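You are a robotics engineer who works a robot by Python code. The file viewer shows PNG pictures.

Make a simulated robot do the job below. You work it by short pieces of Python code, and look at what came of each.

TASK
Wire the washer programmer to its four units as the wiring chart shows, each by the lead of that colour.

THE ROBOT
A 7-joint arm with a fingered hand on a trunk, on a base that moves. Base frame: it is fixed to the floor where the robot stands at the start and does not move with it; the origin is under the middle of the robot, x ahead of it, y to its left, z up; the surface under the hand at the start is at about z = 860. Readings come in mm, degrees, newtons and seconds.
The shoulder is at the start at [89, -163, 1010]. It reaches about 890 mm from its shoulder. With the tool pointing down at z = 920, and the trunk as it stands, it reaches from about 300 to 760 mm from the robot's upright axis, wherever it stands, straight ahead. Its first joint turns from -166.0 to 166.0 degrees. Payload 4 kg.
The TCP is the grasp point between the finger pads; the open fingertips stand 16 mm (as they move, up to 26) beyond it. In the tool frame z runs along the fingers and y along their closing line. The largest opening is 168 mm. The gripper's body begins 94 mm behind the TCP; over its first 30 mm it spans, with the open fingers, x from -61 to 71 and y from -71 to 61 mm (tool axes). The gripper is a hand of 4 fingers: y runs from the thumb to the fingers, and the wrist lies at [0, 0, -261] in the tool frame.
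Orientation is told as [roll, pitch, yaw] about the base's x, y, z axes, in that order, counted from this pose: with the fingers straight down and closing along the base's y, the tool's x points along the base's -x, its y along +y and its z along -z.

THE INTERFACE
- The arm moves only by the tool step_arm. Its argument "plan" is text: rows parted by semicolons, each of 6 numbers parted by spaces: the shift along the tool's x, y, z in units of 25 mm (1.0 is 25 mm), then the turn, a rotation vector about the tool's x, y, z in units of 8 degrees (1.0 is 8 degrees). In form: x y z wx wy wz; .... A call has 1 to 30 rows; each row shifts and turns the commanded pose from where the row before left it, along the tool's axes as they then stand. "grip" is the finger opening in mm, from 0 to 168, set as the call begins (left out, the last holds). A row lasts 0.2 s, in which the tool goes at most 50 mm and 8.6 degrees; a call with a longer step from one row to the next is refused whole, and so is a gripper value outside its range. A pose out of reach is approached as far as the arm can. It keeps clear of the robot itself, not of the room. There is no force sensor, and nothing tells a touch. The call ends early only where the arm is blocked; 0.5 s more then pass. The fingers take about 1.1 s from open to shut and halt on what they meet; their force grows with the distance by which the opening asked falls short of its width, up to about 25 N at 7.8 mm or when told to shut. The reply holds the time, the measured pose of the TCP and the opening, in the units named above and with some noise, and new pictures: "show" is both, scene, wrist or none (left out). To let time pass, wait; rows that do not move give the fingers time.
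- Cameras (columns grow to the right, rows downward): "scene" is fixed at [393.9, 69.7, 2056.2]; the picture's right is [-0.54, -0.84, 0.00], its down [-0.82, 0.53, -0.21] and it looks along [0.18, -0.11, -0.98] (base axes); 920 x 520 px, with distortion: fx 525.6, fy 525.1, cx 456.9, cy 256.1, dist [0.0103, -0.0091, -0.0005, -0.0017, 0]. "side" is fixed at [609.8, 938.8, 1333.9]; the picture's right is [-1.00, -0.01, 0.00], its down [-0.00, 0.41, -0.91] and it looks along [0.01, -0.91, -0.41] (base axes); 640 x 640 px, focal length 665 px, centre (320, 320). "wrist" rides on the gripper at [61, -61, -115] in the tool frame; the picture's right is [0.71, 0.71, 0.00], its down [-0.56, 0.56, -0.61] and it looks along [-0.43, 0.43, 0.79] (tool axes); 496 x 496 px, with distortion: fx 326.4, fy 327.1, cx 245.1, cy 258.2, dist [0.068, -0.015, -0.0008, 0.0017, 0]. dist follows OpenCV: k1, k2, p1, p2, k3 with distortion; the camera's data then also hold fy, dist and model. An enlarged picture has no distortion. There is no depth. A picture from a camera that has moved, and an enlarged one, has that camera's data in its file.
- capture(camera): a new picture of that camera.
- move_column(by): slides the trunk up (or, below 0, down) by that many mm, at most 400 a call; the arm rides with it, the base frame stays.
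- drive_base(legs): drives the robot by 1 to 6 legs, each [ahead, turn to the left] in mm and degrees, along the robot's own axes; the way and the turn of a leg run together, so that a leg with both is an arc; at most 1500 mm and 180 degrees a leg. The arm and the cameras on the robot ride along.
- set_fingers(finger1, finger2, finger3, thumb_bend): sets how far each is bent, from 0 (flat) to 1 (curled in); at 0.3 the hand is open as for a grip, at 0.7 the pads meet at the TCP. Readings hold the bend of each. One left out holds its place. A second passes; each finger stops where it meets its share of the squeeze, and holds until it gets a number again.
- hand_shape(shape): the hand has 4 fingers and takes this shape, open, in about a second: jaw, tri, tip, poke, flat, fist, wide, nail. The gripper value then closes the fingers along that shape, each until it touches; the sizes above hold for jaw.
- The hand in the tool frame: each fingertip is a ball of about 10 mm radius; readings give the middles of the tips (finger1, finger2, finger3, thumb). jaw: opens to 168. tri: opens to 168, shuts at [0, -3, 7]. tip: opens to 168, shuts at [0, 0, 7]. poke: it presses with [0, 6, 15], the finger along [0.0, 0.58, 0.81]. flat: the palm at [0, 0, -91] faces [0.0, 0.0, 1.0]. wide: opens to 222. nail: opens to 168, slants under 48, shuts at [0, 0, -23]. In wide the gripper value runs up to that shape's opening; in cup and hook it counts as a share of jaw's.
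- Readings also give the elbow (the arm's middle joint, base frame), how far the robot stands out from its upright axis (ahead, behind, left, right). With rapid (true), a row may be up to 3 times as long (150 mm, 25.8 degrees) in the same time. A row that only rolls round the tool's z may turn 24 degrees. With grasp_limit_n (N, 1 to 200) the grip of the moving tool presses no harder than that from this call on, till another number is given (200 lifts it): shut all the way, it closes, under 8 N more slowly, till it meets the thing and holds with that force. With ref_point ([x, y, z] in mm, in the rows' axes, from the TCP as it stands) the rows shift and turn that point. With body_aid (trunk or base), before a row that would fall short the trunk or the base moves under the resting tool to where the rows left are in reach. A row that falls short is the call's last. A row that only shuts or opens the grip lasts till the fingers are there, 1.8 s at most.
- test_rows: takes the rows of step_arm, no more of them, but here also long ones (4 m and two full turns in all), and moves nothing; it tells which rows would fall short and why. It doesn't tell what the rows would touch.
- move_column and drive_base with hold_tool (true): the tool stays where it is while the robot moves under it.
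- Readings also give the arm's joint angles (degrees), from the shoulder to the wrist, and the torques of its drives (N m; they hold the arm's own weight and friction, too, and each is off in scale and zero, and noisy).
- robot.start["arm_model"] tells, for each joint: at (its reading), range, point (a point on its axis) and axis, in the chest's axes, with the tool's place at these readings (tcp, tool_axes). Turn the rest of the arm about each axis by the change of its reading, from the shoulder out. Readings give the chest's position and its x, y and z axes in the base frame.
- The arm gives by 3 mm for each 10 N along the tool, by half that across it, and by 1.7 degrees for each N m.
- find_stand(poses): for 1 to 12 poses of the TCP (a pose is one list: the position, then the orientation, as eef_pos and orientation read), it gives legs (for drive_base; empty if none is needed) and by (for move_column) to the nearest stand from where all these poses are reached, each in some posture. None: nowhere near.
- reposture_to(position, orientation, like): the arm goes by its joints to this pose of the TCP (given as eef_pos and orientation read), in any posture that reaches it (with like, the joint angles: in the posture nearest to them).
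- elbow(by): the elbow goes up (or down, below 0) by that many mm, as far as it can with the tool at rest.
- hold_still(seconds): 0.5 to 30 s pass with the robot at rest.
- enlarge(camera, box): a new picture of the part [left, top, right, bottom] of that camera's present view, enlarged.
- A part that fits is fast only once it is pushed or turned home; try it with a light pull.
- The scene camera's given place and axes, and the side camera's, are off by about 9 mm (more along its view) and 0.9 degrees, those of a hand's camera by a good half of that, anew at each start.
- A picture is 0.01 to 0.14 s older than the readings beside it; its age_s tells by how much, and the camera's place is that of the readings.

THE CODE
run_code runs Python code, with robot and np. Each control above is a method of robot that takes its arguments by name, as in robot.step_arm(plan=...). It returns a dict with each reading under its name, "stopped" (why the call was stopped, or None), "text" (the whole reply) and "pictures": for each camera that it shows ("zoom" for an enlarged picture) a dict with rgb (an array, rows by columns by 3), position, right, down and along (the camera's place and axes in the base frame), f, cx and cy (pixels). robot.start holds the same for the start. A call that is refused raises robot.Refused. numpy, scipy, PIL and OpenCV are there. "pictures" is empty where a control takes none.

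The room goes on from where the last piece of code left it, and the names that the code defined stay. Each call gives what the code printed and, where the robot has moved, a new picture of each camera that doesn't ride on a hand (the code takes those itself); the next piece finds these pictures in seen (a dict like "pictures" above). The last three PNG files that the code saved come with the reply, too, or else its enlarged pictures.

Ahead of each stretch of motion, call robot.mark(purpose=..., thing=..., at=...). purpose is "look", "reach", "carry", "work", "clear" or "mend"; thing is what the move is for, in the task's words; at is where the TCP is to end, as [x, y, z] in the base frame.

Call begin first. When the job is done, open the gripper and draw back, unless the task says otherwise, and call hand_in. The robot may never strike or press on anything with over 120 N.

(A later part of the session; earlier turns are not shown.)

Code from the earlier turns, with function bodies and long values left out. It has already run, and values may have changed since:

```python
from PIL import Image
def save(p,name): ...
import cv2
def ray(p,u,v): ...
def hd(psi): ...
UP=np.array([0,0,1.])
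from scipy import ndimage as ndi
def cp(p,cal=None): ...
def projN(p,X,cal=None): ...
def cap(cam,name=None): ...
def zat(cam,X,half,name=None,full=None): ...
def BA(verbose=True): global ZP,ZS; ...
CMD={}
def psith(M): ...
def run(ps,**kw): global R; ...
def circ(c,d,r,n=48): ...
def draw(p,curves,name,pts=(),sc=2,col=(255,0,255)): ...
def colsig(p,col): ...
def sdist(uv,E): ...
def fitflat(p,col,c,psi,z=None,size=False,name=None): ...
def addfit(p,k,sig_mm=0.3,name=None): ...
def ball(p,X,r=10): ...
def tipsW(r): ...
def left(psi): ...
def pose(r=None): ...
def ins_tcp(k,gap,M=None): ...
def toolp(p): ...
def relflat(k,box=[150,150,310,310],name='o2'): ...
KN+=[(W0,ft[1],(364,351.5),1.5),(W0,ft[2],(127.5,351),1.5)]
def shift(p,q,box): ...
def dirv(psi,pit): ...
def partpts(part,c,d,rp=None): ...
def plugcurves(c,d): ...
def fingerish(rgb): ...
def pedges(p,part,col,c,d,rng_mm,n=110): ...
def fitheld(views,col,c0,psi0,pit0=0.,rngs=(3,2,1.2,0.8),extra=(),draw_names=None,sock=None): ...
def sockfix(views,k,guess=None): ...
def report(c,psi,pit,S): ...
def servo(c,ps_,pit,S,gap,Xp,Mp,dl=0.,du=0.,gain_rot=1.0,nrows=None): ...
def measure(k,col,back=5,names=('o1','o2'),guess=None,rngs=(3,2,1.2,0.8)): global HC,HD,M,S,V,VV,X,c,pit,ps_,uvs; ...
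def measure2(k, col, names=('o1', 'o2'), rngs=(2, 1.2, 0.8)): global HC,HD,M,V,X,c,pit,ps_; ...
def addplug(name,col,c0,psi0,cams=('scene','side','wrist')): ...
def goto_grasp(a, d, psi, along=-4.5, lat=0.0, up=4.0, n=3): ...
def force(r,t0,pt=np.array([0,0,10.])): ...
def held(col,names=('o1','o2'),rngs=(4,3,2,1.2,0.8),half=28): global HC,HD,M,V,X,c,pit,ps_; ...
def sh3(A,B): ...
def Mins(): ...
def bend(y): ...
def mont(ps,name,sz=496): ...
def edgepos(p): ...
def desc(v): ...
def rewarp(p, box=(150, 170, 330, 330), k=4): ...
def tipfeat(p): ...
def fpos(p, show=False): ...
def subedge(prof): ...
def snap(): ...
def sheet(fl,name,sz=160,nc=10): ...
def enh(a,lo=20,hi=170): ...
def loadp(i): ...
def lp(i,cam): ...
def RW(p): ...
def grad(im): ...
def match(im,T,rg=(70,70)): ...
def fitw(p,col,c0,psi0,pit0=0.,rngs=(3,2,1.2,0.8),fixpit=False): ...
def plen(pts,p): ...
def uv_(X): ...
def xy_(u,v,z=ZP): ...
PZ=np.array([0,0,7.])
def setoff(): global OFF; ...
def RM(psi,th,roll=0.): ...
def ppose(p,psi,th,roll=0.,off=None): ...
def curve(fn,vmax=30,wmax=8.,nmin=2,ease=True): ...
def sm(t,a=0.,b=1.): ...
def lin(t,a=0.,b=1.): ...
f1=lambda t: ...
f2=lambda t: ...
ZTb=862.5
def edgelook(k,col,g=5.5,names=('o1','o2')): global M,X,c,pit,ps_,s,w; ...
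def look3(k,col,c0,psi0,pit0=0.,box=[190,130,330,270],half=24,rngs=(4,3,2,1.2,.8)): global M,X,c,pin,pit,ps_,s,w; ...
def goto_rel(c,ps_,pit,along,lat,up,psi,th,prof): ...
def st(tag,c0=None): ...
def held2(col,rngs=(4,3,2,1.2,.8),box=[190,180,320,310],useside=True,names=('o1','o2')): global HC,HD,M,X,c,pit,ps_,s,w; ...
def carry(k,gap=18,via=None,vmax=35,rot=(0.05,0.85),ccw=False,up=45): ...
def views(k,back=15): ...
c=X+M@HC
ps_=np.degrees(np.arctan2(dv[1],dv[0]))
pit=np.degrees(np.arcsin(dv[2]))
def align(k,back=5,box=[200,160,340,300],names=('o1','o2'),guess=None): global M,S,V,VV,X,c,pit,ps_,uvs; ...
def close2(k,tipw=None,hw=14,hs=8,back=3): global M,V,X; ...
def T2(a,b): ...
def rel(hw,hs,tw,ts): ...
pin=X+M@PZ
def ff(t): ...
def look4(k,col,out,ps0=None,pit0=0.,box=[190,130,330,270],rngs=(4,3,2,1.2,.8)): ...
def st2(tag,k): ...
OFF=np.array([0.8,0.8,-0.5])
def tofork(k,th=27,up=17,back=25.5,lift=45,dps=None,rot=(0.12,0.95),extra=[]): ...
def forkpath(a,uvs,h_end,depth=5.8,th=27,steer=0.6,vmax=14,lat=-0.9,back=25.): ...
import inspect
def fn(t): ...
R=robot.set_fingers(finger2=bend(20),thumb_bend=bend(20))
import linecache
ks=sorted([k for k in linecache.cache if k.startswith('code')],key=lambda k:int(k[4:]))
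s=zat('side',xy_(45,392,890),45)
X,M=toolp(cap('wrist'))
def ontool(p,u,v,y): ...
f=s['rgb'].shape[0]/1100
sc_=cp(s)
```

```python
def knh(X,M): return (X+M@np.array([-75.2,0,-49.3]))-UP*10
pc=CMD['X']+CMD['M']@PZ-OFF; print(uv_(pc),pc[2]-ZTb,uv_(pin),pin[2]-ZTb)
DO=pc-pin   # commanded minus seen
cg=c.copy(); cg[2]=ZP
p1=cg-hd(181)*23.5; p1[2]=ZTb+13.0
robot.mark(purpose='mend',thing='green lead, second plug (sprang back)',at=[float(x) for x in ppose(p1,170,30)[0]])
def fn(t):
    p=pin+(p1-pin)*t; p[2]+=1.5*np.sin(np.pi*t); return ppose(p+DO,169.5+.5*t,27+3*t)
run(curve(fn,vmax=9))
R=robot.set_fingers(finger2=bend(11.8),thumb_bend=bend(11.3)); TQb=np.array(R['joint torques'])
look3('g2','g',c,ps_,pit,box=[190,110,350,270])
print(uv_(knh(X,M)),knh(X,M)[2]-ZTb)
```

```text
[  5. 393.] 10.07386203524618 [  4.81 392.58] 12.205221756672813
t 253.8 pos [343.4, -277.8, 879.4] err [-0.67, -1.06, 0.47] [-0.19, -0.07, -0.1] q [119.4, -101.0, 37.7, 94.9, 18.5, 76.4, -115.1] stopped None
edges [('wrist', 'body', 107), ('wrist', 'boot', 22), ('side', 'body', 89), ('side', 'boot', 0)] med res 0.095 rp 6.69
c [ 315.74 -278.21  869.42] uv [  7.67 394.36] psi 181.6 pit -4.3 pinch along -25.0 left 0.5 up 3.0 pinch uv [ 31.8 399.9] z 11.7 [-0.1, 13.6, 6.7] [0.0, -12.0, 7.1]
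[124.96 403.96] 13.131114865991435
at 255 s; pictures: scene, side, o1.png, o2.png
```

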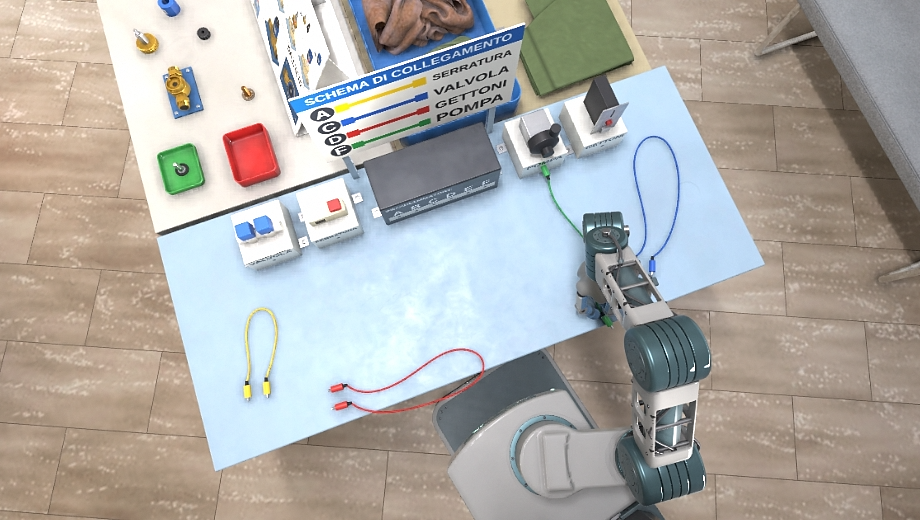

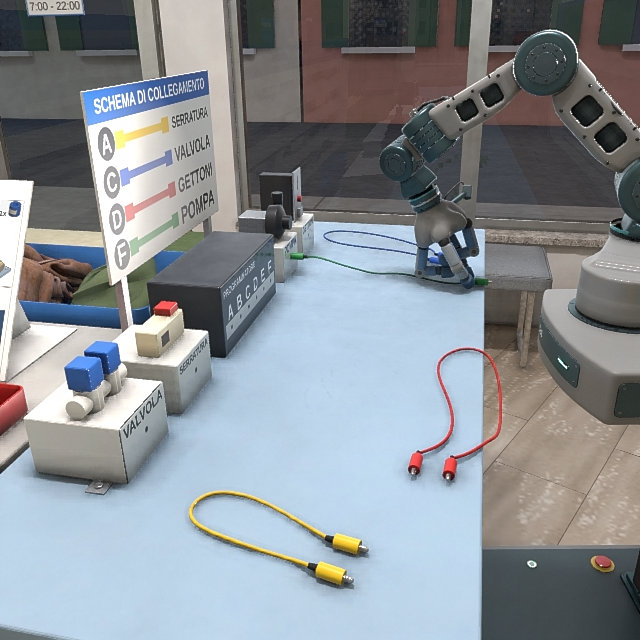

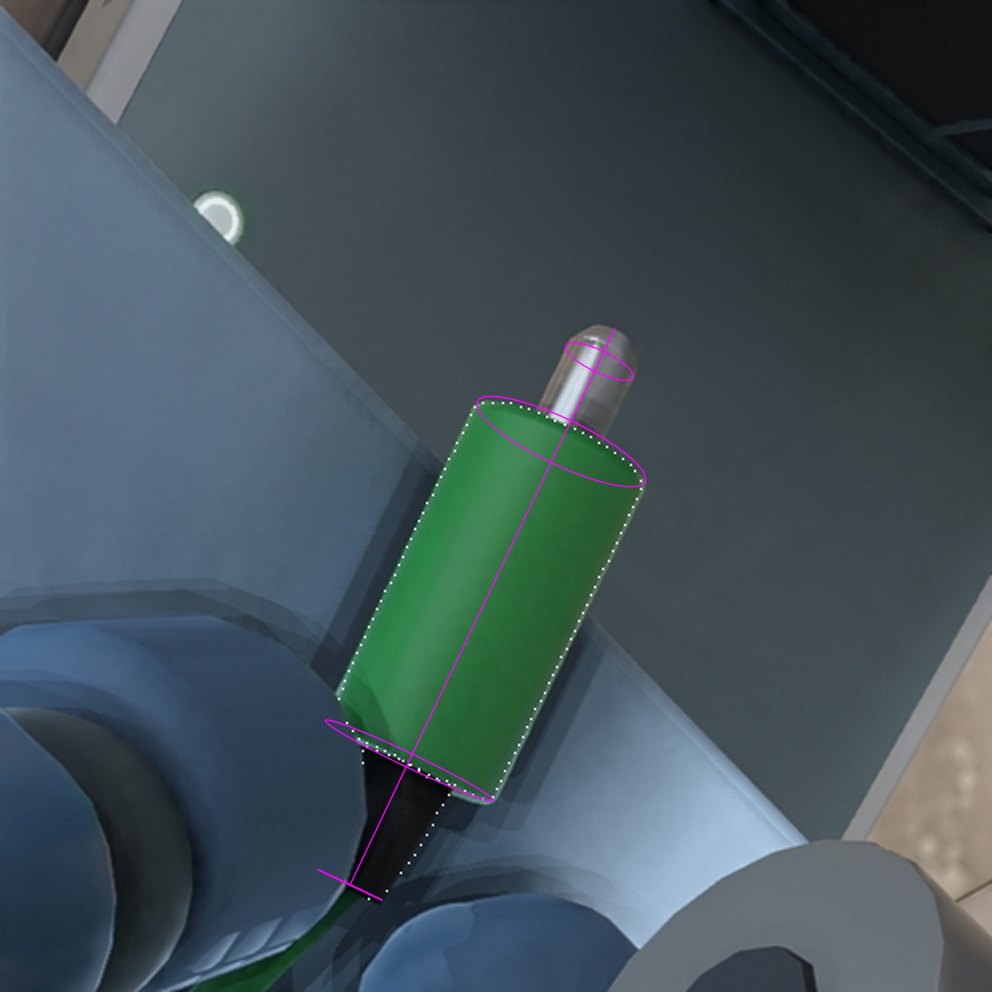

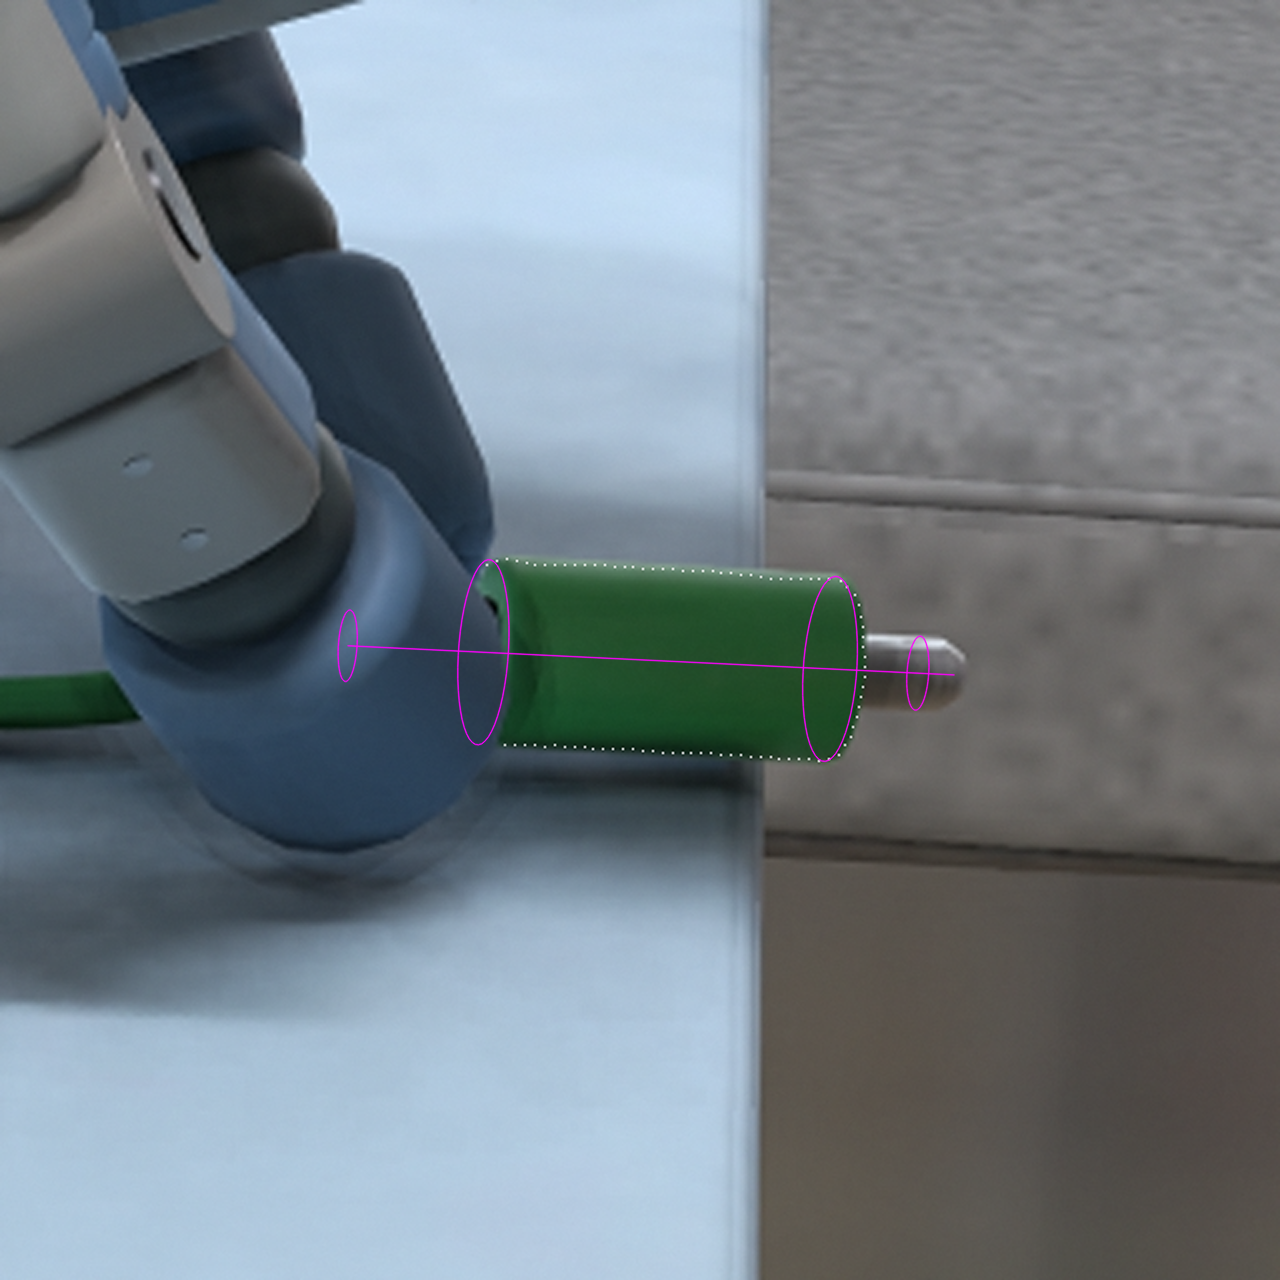

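```python
pc=CMD['X']+CMD['M']@PZ-OFF; DO=pc-pin; print(DO)
p1=xy_(7.5,396,ZTb+12.2); p0=pin.copy()
robot.mark(purpose='carry',thing='green lead, second plug',at=[float(x) for x in ppose(p1,167,32)[0]])
def fn(t): return ppose(p0+(p1-p0)*t+DO,170-3*t,30+2*t)
run(curve(fn,vmax=7))
look3('g2','g',xy_(-9,392),183,0,box=[190,110,350,270],rngs=(5,4,3,2,1.2,.8))
print(uv_(knh(X,M)),knh(X,M)[2]-ZTb,force(R,TQb),R['fingertips'])
def kview(name='o3'):
    global sk
    sk=zat('side',xy_(75,396,880),45); q=cp(sk)
    cur=[np.array([xy_(u,v,ZTb+2) for u in (20,160)]) for v in (386,396,406)]
    draw(sk,cur+[np.array([knh(X,M)-UP*0,knh(X,M)*[1,1,0]+UP*ZTb])],name)
kview()
```

```text
[-0.65  0.89 -0.86]
t 256.1 pos [319.2, -276.1, 879.0] err [-0.47, -0.56, -0.28] [-0.08, 0.02, -0.05] q [123.0, -102.5, 37.6, 95.9, 18.9, 77.7, -114.7] stopped None
edges [('wrist', 'body', 65), ('wrist', 'boot', 13), ('side', 'body', 70), ('side', 'boot', 2)] med res 0.072 rp 6.56
c [ 300.2  -272.9   867.05] uv [ -8.65 396.2 ] psi 174.4 pit -15.6 pinch along -18.9 left 0.9 up 2.2 pinch uv [  8.93 397.37] z 11.8 [-0.1, 13.6, 6.7] [0.0, -12.0, 7.1]
[102.53 396.19] 9.750803260450766 [ 1.   0.2 -0.5] [[-24.2, 0.0, -52.8], [-0.1, 13.6, 6.7], [-20.4, 0.8, -25.2], [0.0, -12.0, 7.1]]
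at 256 s; pictures: scene, side, o1.png, o2.png, o3.png
```

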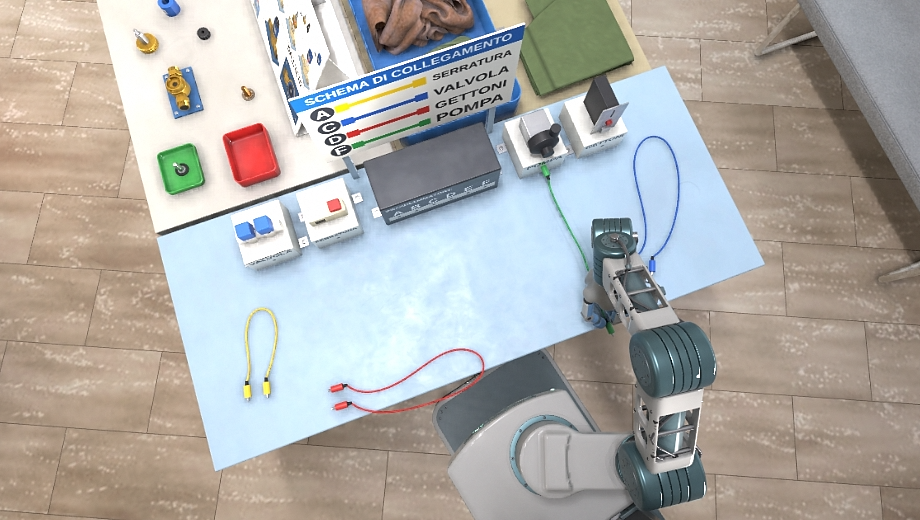

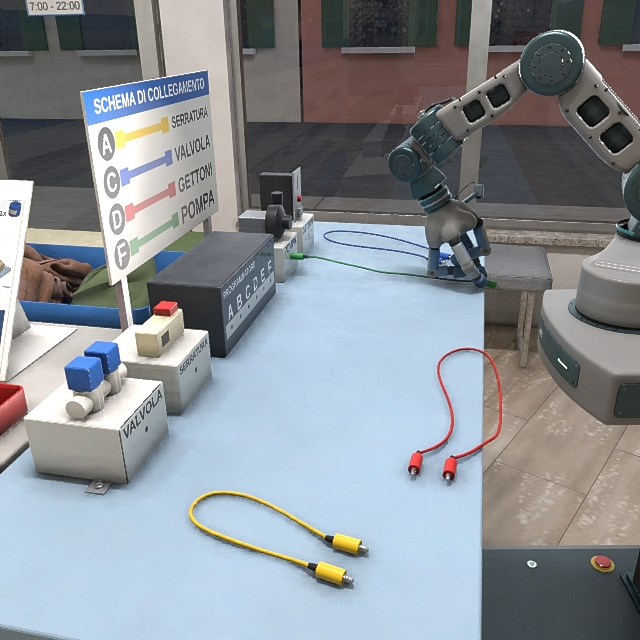

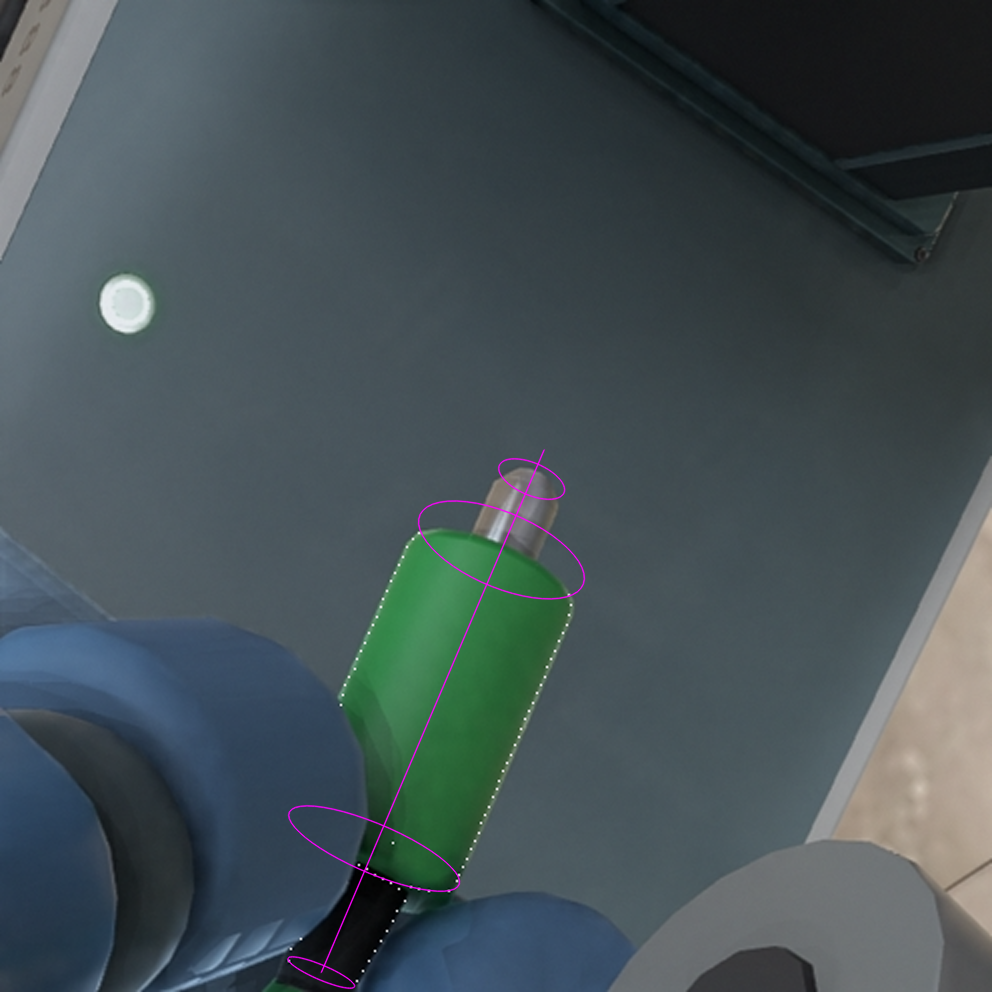

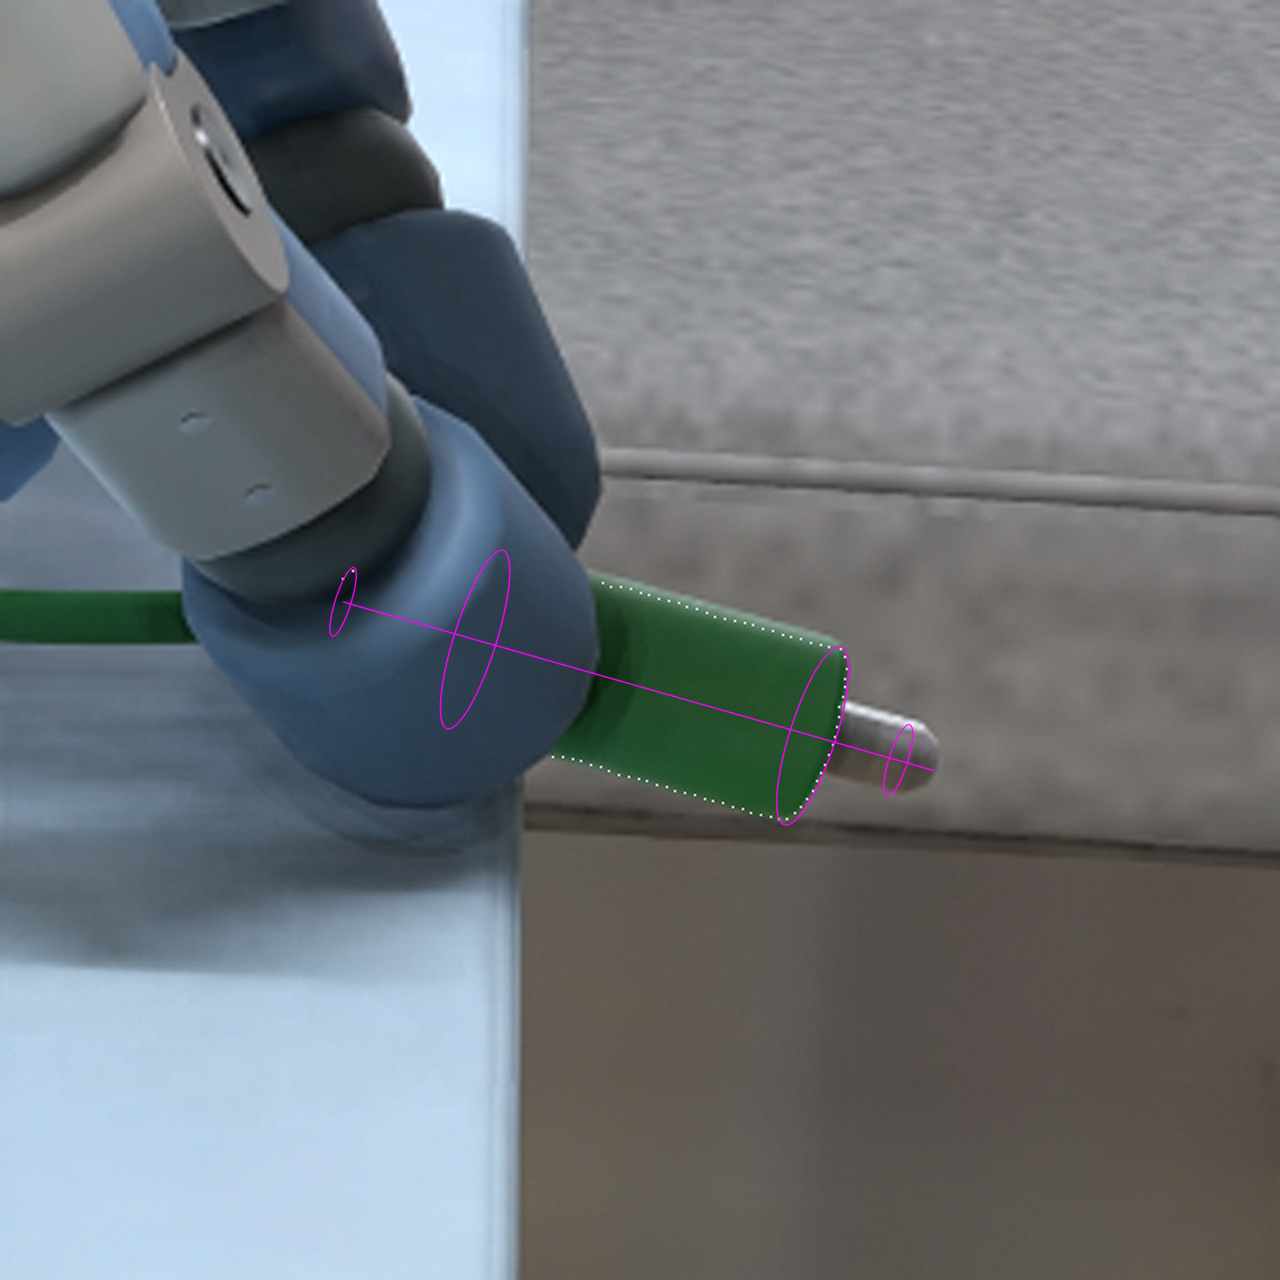

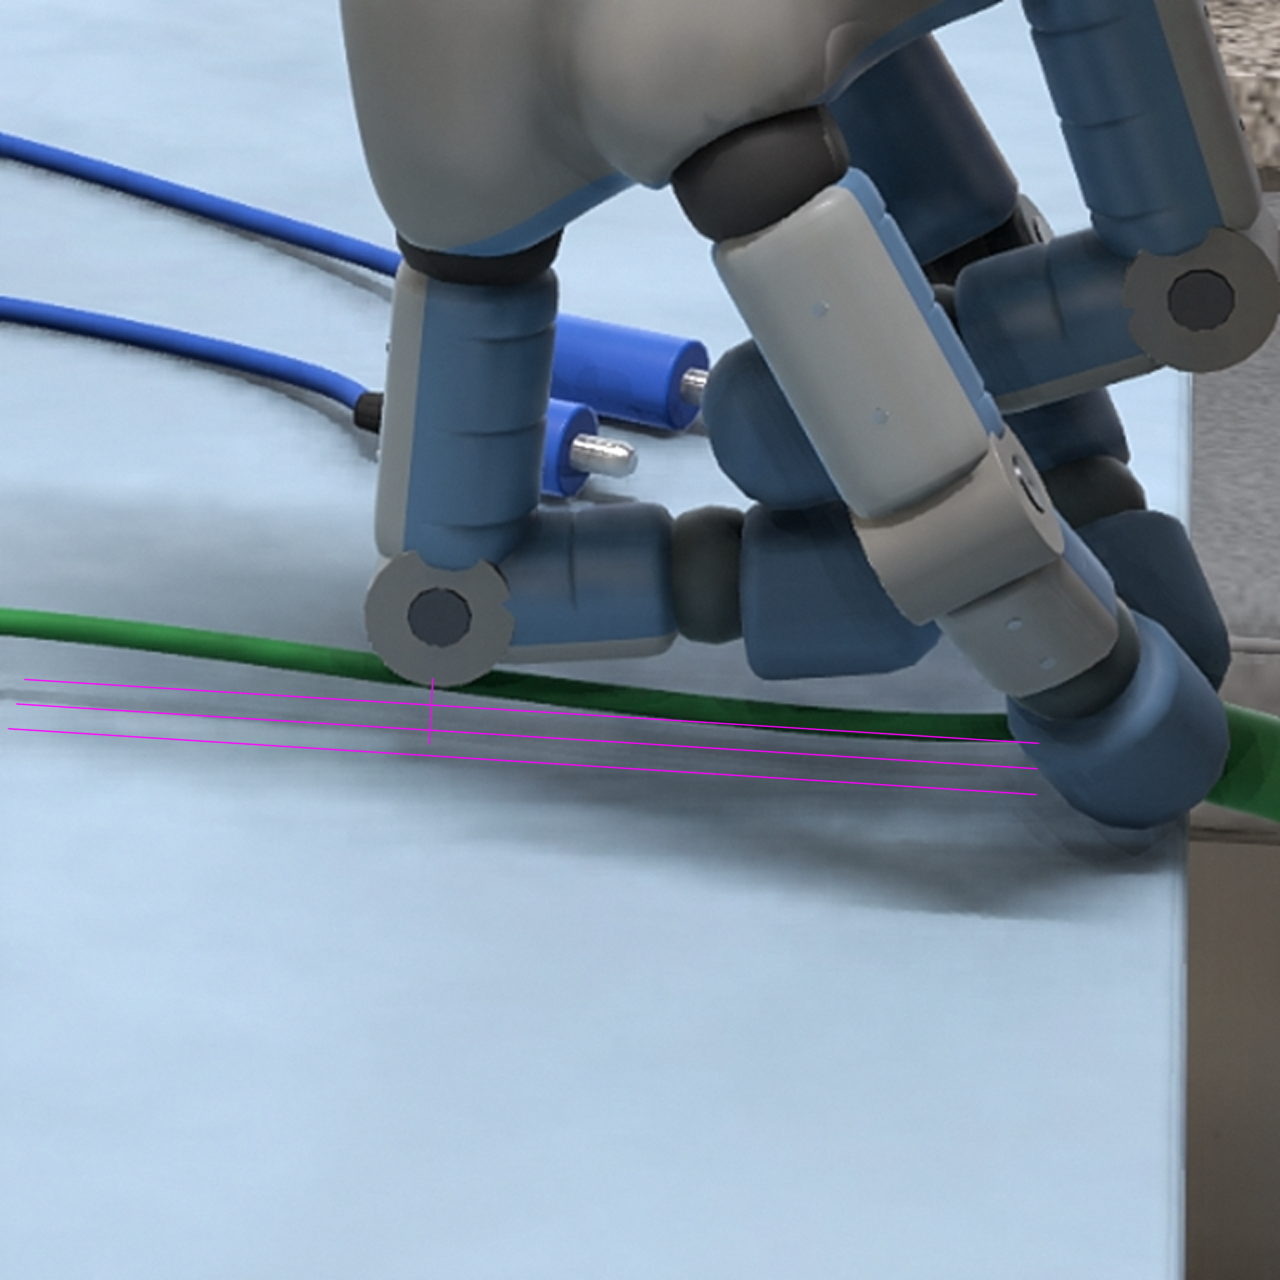

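```python
robot.mark(purpose='reach',thing='green lead, second plug',at=[float(x) for x in CMD['X'].round()])
seq=[];seqs=[]; BX=[190,130,330,270]
st('open',c)
R=robot.set_fingers(finger2=0.715,thumb_bend=0.715); st('c1',c)
mont(seq[-3:],'w'); mont(seqs[-3:],'s')
look3('g2','g',c,ps_,pit,box=[190,130,330,270],rngs=(4,3,2,1.2,.8))
```

```text
open 256.1 cmdz 879.3 toolz 880.23 [-0.1, 13.6, 6.7] [0.0, -12.0, 7.1] [1.0, 0.68, 0.72, 0.69]
c1 257.1 cmdz 879.3 toolz 880.53 [0.7, 13.4, 8.4] [0.1, -6.2, 6.0] [1.0, 0.68, 0.72, 0.7]
edges [('wrist', 'body', 62), ('wrist', 'boot', 0), ('side', 'body', 73), ('side', 'boot', 0)] med res 0.084 rp 6.58
c [ 299.05 -271.52  867.37] uv [-10.07 397.29] psi 172.1 pit -10.8 pinch along -20.2 left 1.4 up 3.5 pinch uv [  9.14 397.42] z 12.1 [0.7, 13.4, 8.4] [0.1, -6.2, 6.0]
at 257 s; pictures: scene, side, s.png, o1.png, o2.png
```

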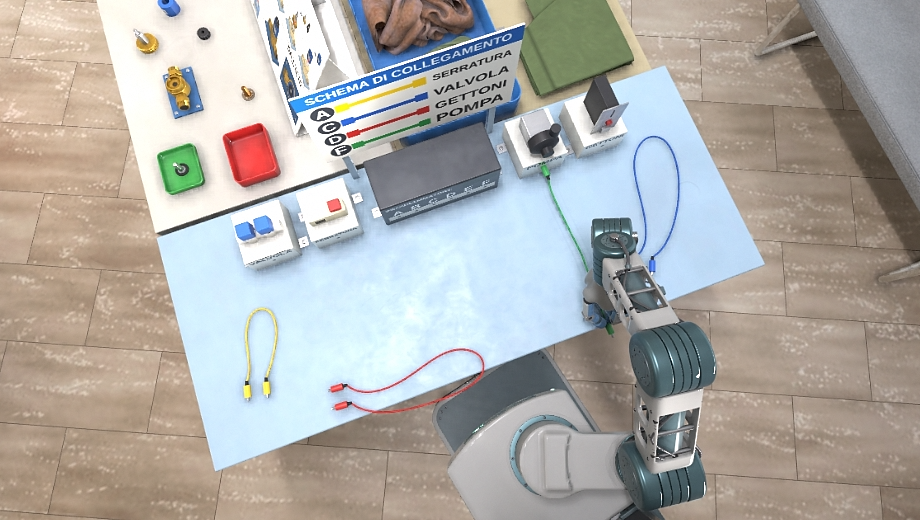

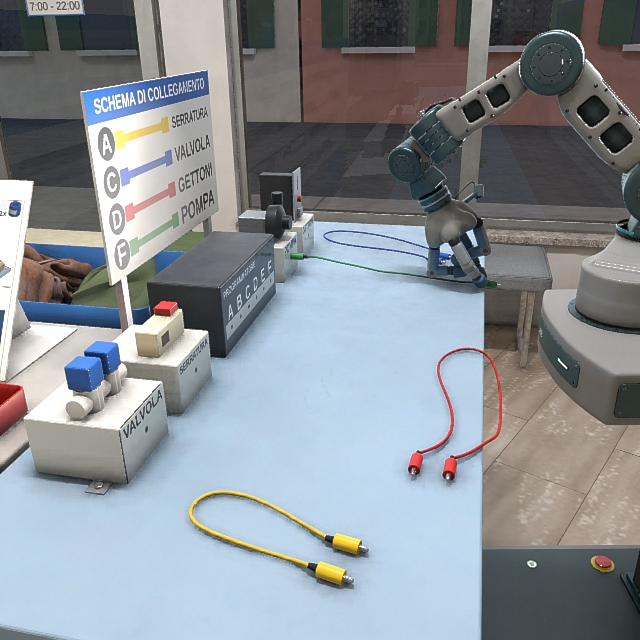

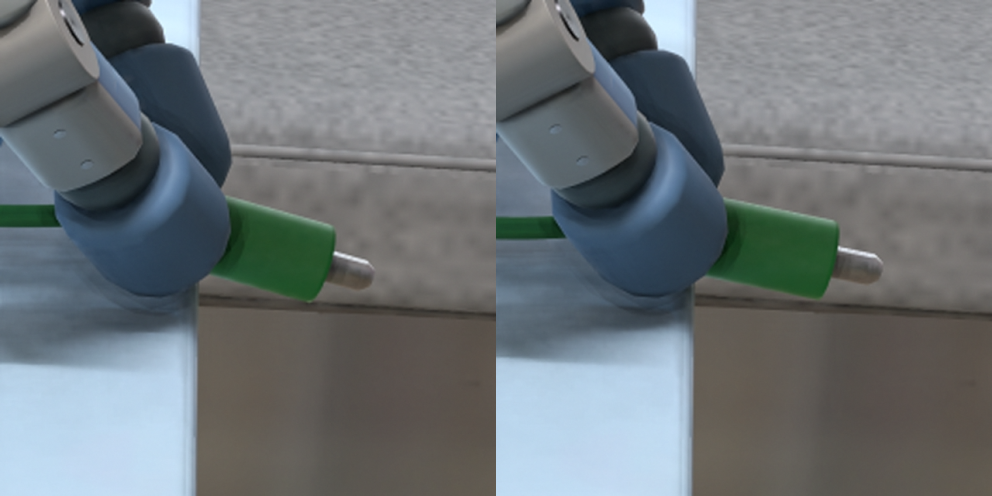

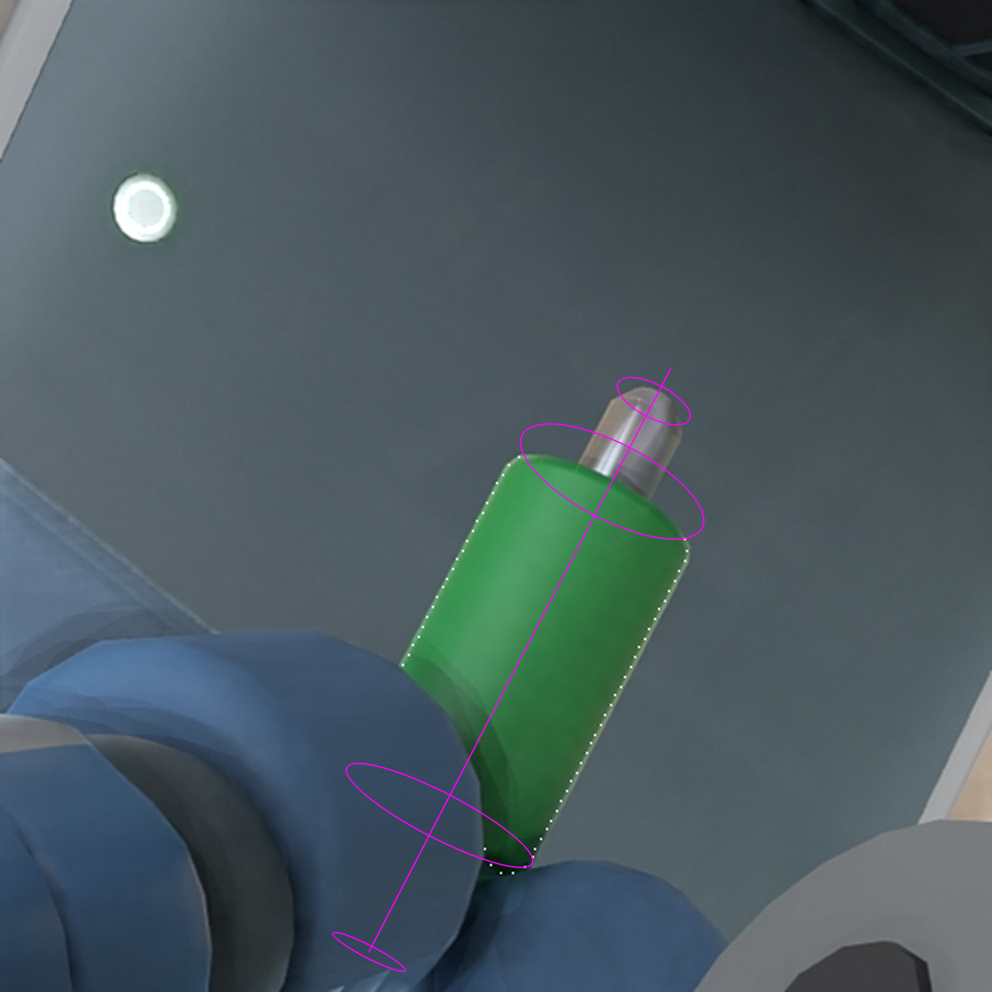

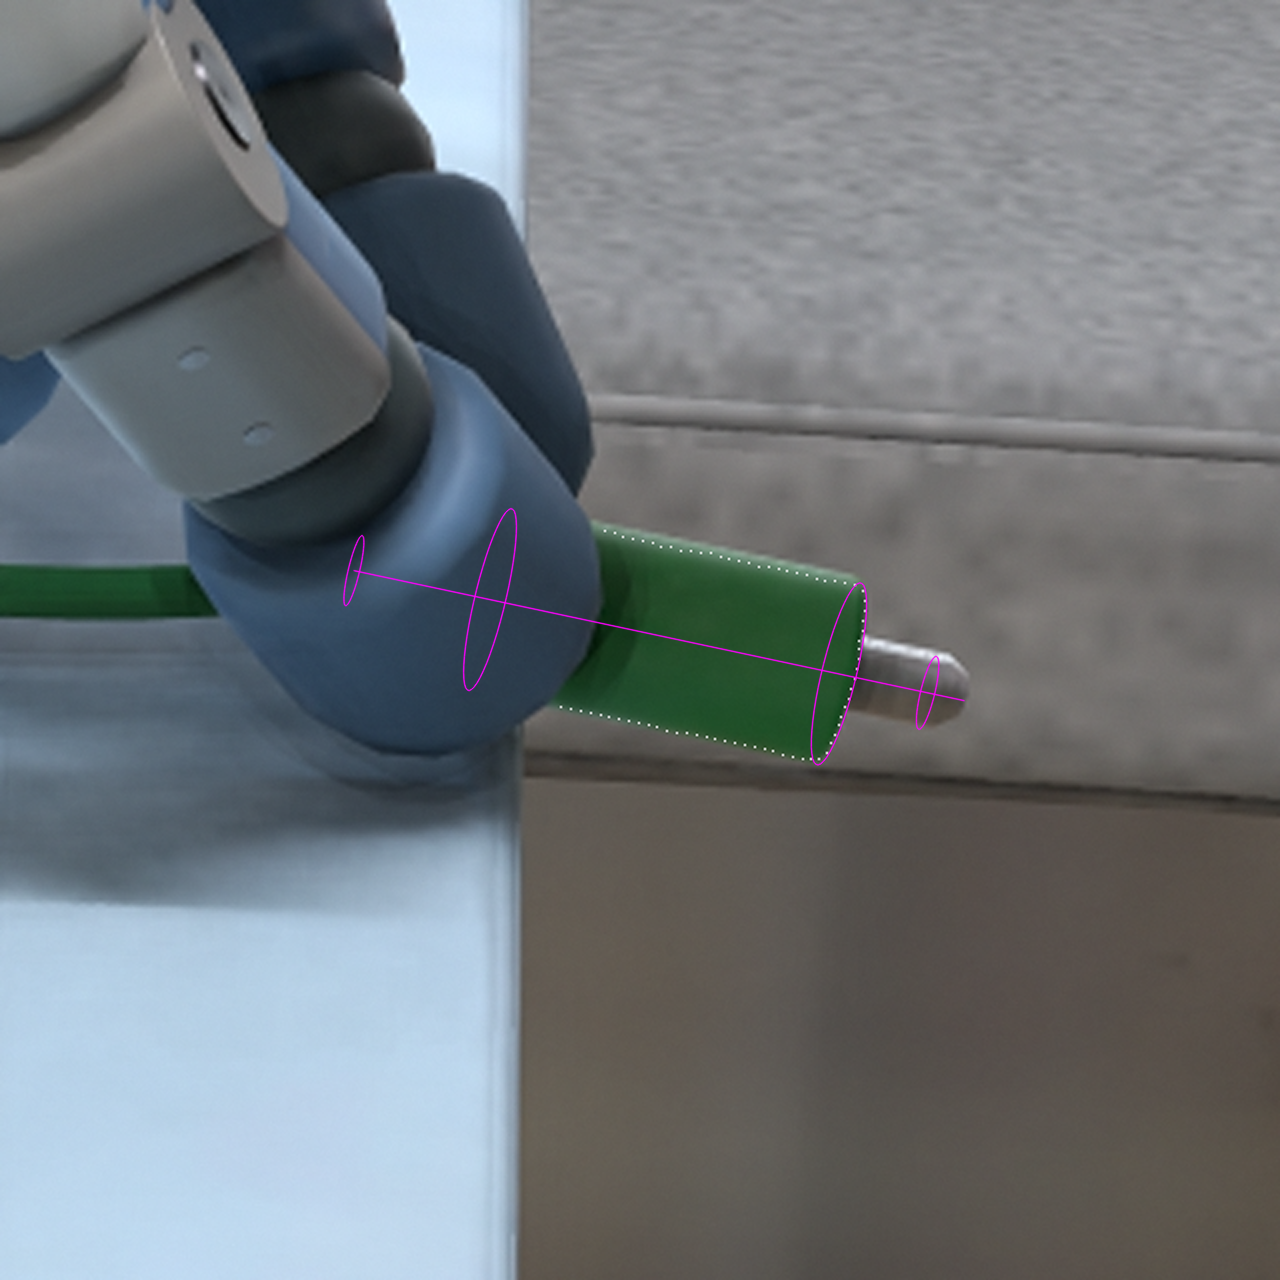

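```python
sS=zat('scene',xy_(190,398,880),75); sD=zat('side',xy_(190,398,885),100)
def trace(p,col='g'):
    S=colsig(p,col); return S
def cable3d(us,col='g',v0=398):
    out=[]
    SA,SB=colsig(sS,col),colsig(sD,col)
    for u in us:
        vs=np.arange(v0-22,v0+22.1,.5); zs=np.arange(0,46,.5); G=np.array([[xy_(u,v,ZTb+z) for z in zs] for v in vs]).reshape(-1,3)
        a=ndi.map_coordinates(SA,projN(sS,G)[:,::-1].T,order=1); b=ndi.map_coordinates(SB,projN(sD,G)[:,::-1].T,order=1)
        w_=np.clip(a-0.04,0,None)*np.clip(b-0.04,0,None); w_=w_.reshape(len(vs),len(zs))
        if w_.max()>0: out.append((u,round((w_.sum(1)@vs)/w_.sum(),1),round((w_.sum(0)@zs)/w_.sum(),1)))
        else: out.append((u,None,None))
    return out
C3=cable3d(range(30,385,15)); print(C3)
save(sS,'o1.png'); w=cap('wrist'); X,M=toolp(w); draw(w,[np.array([xy_(u,v,ZTb+8) for u in np.arange(20,140,10)]) for v in (386,396,406)],'o2')
print(uv_(knh(X,M)),knh(X,M)[2]-ZTb)
```

```text
[(30, np.float64(398.2), np.float64(6.1)), (45, None, None), (60, None, None), (75, None, None), (90, None, None), (105, None, None), (120, None, None), (135, np.float64(393.1), np.float64(11.9)), (150, np.float64(392.4), np.float64(12.8)), (165, np.float64(392.0), np.float64(13.6)), (180, np.float64(393.0), np.float64(14.5)), (195, np.float64(394.3), np.float64(15.7)), (210, np.float64(395.8), np.float64(17.9)), (225, np.float64(397.8), np.float64(21.2)), (240, np.float64(399.5), np.float64(24.5)), (255, np.float64(401.1), np.float64(27.5)), (270, np.float64(402.8), np.float64(30.3)), (285, np.float64(404.3), np.float64(33.2)), (300, np.float64(405.8), np.float64(36.4)), (315, np.float64(406.9), np.float64(39.6)), (330, np.float64(406.7), np.float64(41.9)), (345, np.float64(403.8), np.float64(41.3)), (360, np.float64(406.8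), np.float64(44.5)), (375, np.float64(400.6), np.float64(38.1))]
[102.74 396.31] 10.020540909717283
at 257 s; pictures: o1.png, o2.png
```

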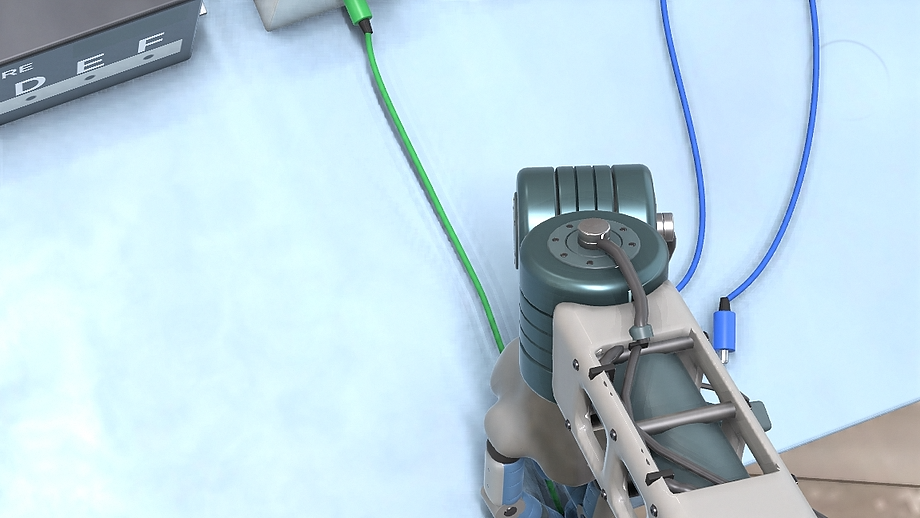

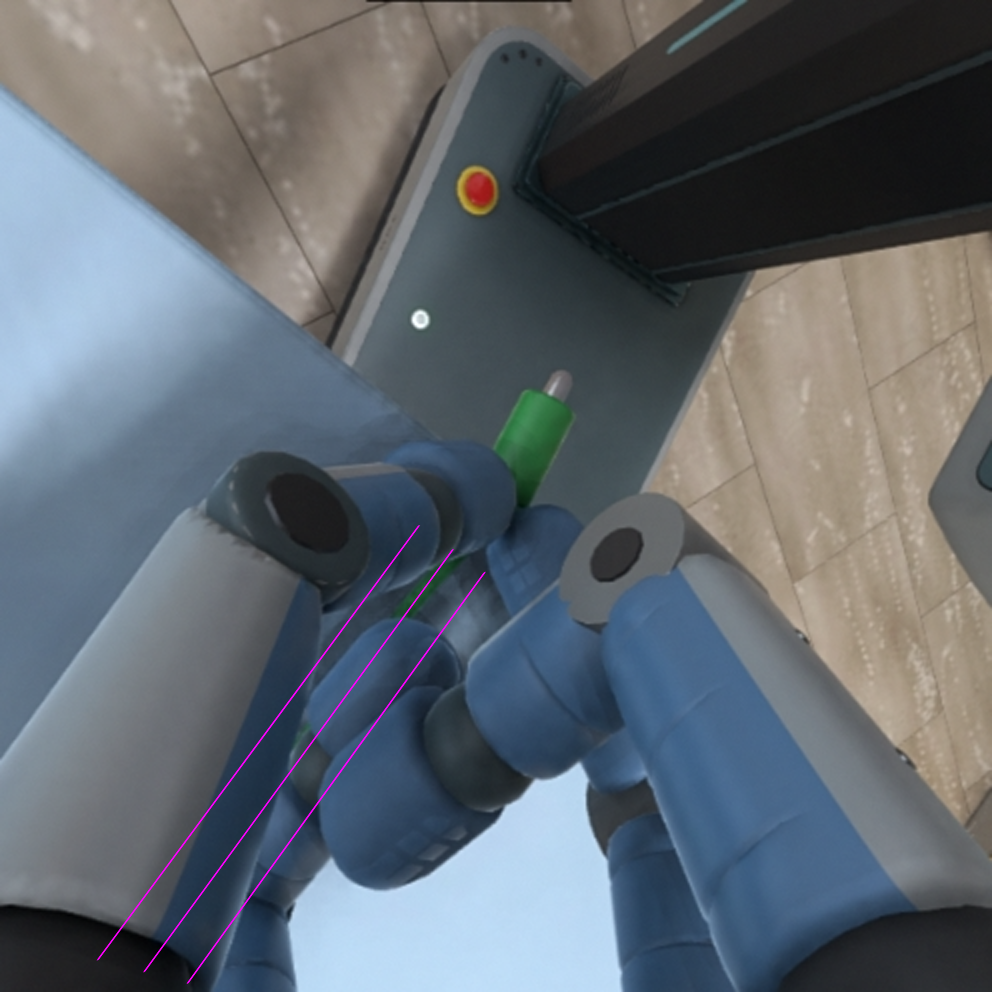

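```python
KP=np.array([-75.2,0,-49.3])
TQb=np.array(R['joint torques']); pc=CMD['X']+CMD['M']@PZ-OFF
robot.mark(purpose='reach',thing='green lead, second plug',at=[float(x) for x in CMD['X'].round()])
run([ppose(pc+UP*.2,166.5,34.3),ppose(pc+UP*.3,166.2,36.2)])
X,M=toolp(cap('wrist')); print(uv_(knh(X,M)),knh(X,M)[2]-ZTb,psith(M),force(R,TQb,KP),R['fingertips'],np.array(R['joint torques'])-TQb)
kview('o3'); look3('g2','g',c,ps_,pit,box=[190,130,330,270])
```

```text
t 258.0 pos [319.6, -275.8, 879.1] err [-0.47, -0.11, -0.19] [-0.21, 0.15, 0.08] q [118.4, -98.9, 39.9, 94.7, 22.3, 80.9, -116.6] stopped None
[102.7  394.56] 4.542990425797143 (np.float64(166.19371963636286), np.float64(36.281240521641784)) [ 1.3 -0.2 -0.5] [[-24.2, 0.0, -52.8], [-0.2, 10.9, 6.6], [-20.4, 0.8, -25.2], [0.2, -8.3, 5.2]] [ 0.02 -0.5  -0.12  0.59  0.25  0.25 -0.02]
edges [('wrist', 'body', 63), ('wrist', 'boot', 0), ('side', 'body', 75), ('side', 'boot', 0)] med res 0.081 rp 6.53
c [ 298.5  -272.15  867.31] uv [-10.47 396.56] psi 170.7 pit -10.4 pinch along -20.5 left 0.8 up 5.2 pinch uv [  8.79 396.79] z 13.7 [-0.2, 10.9, 6.6] [0.2, -8.3, 5.2]
at 258 s; pictures: scene, side, o3.png, o1.png, o2.png
```

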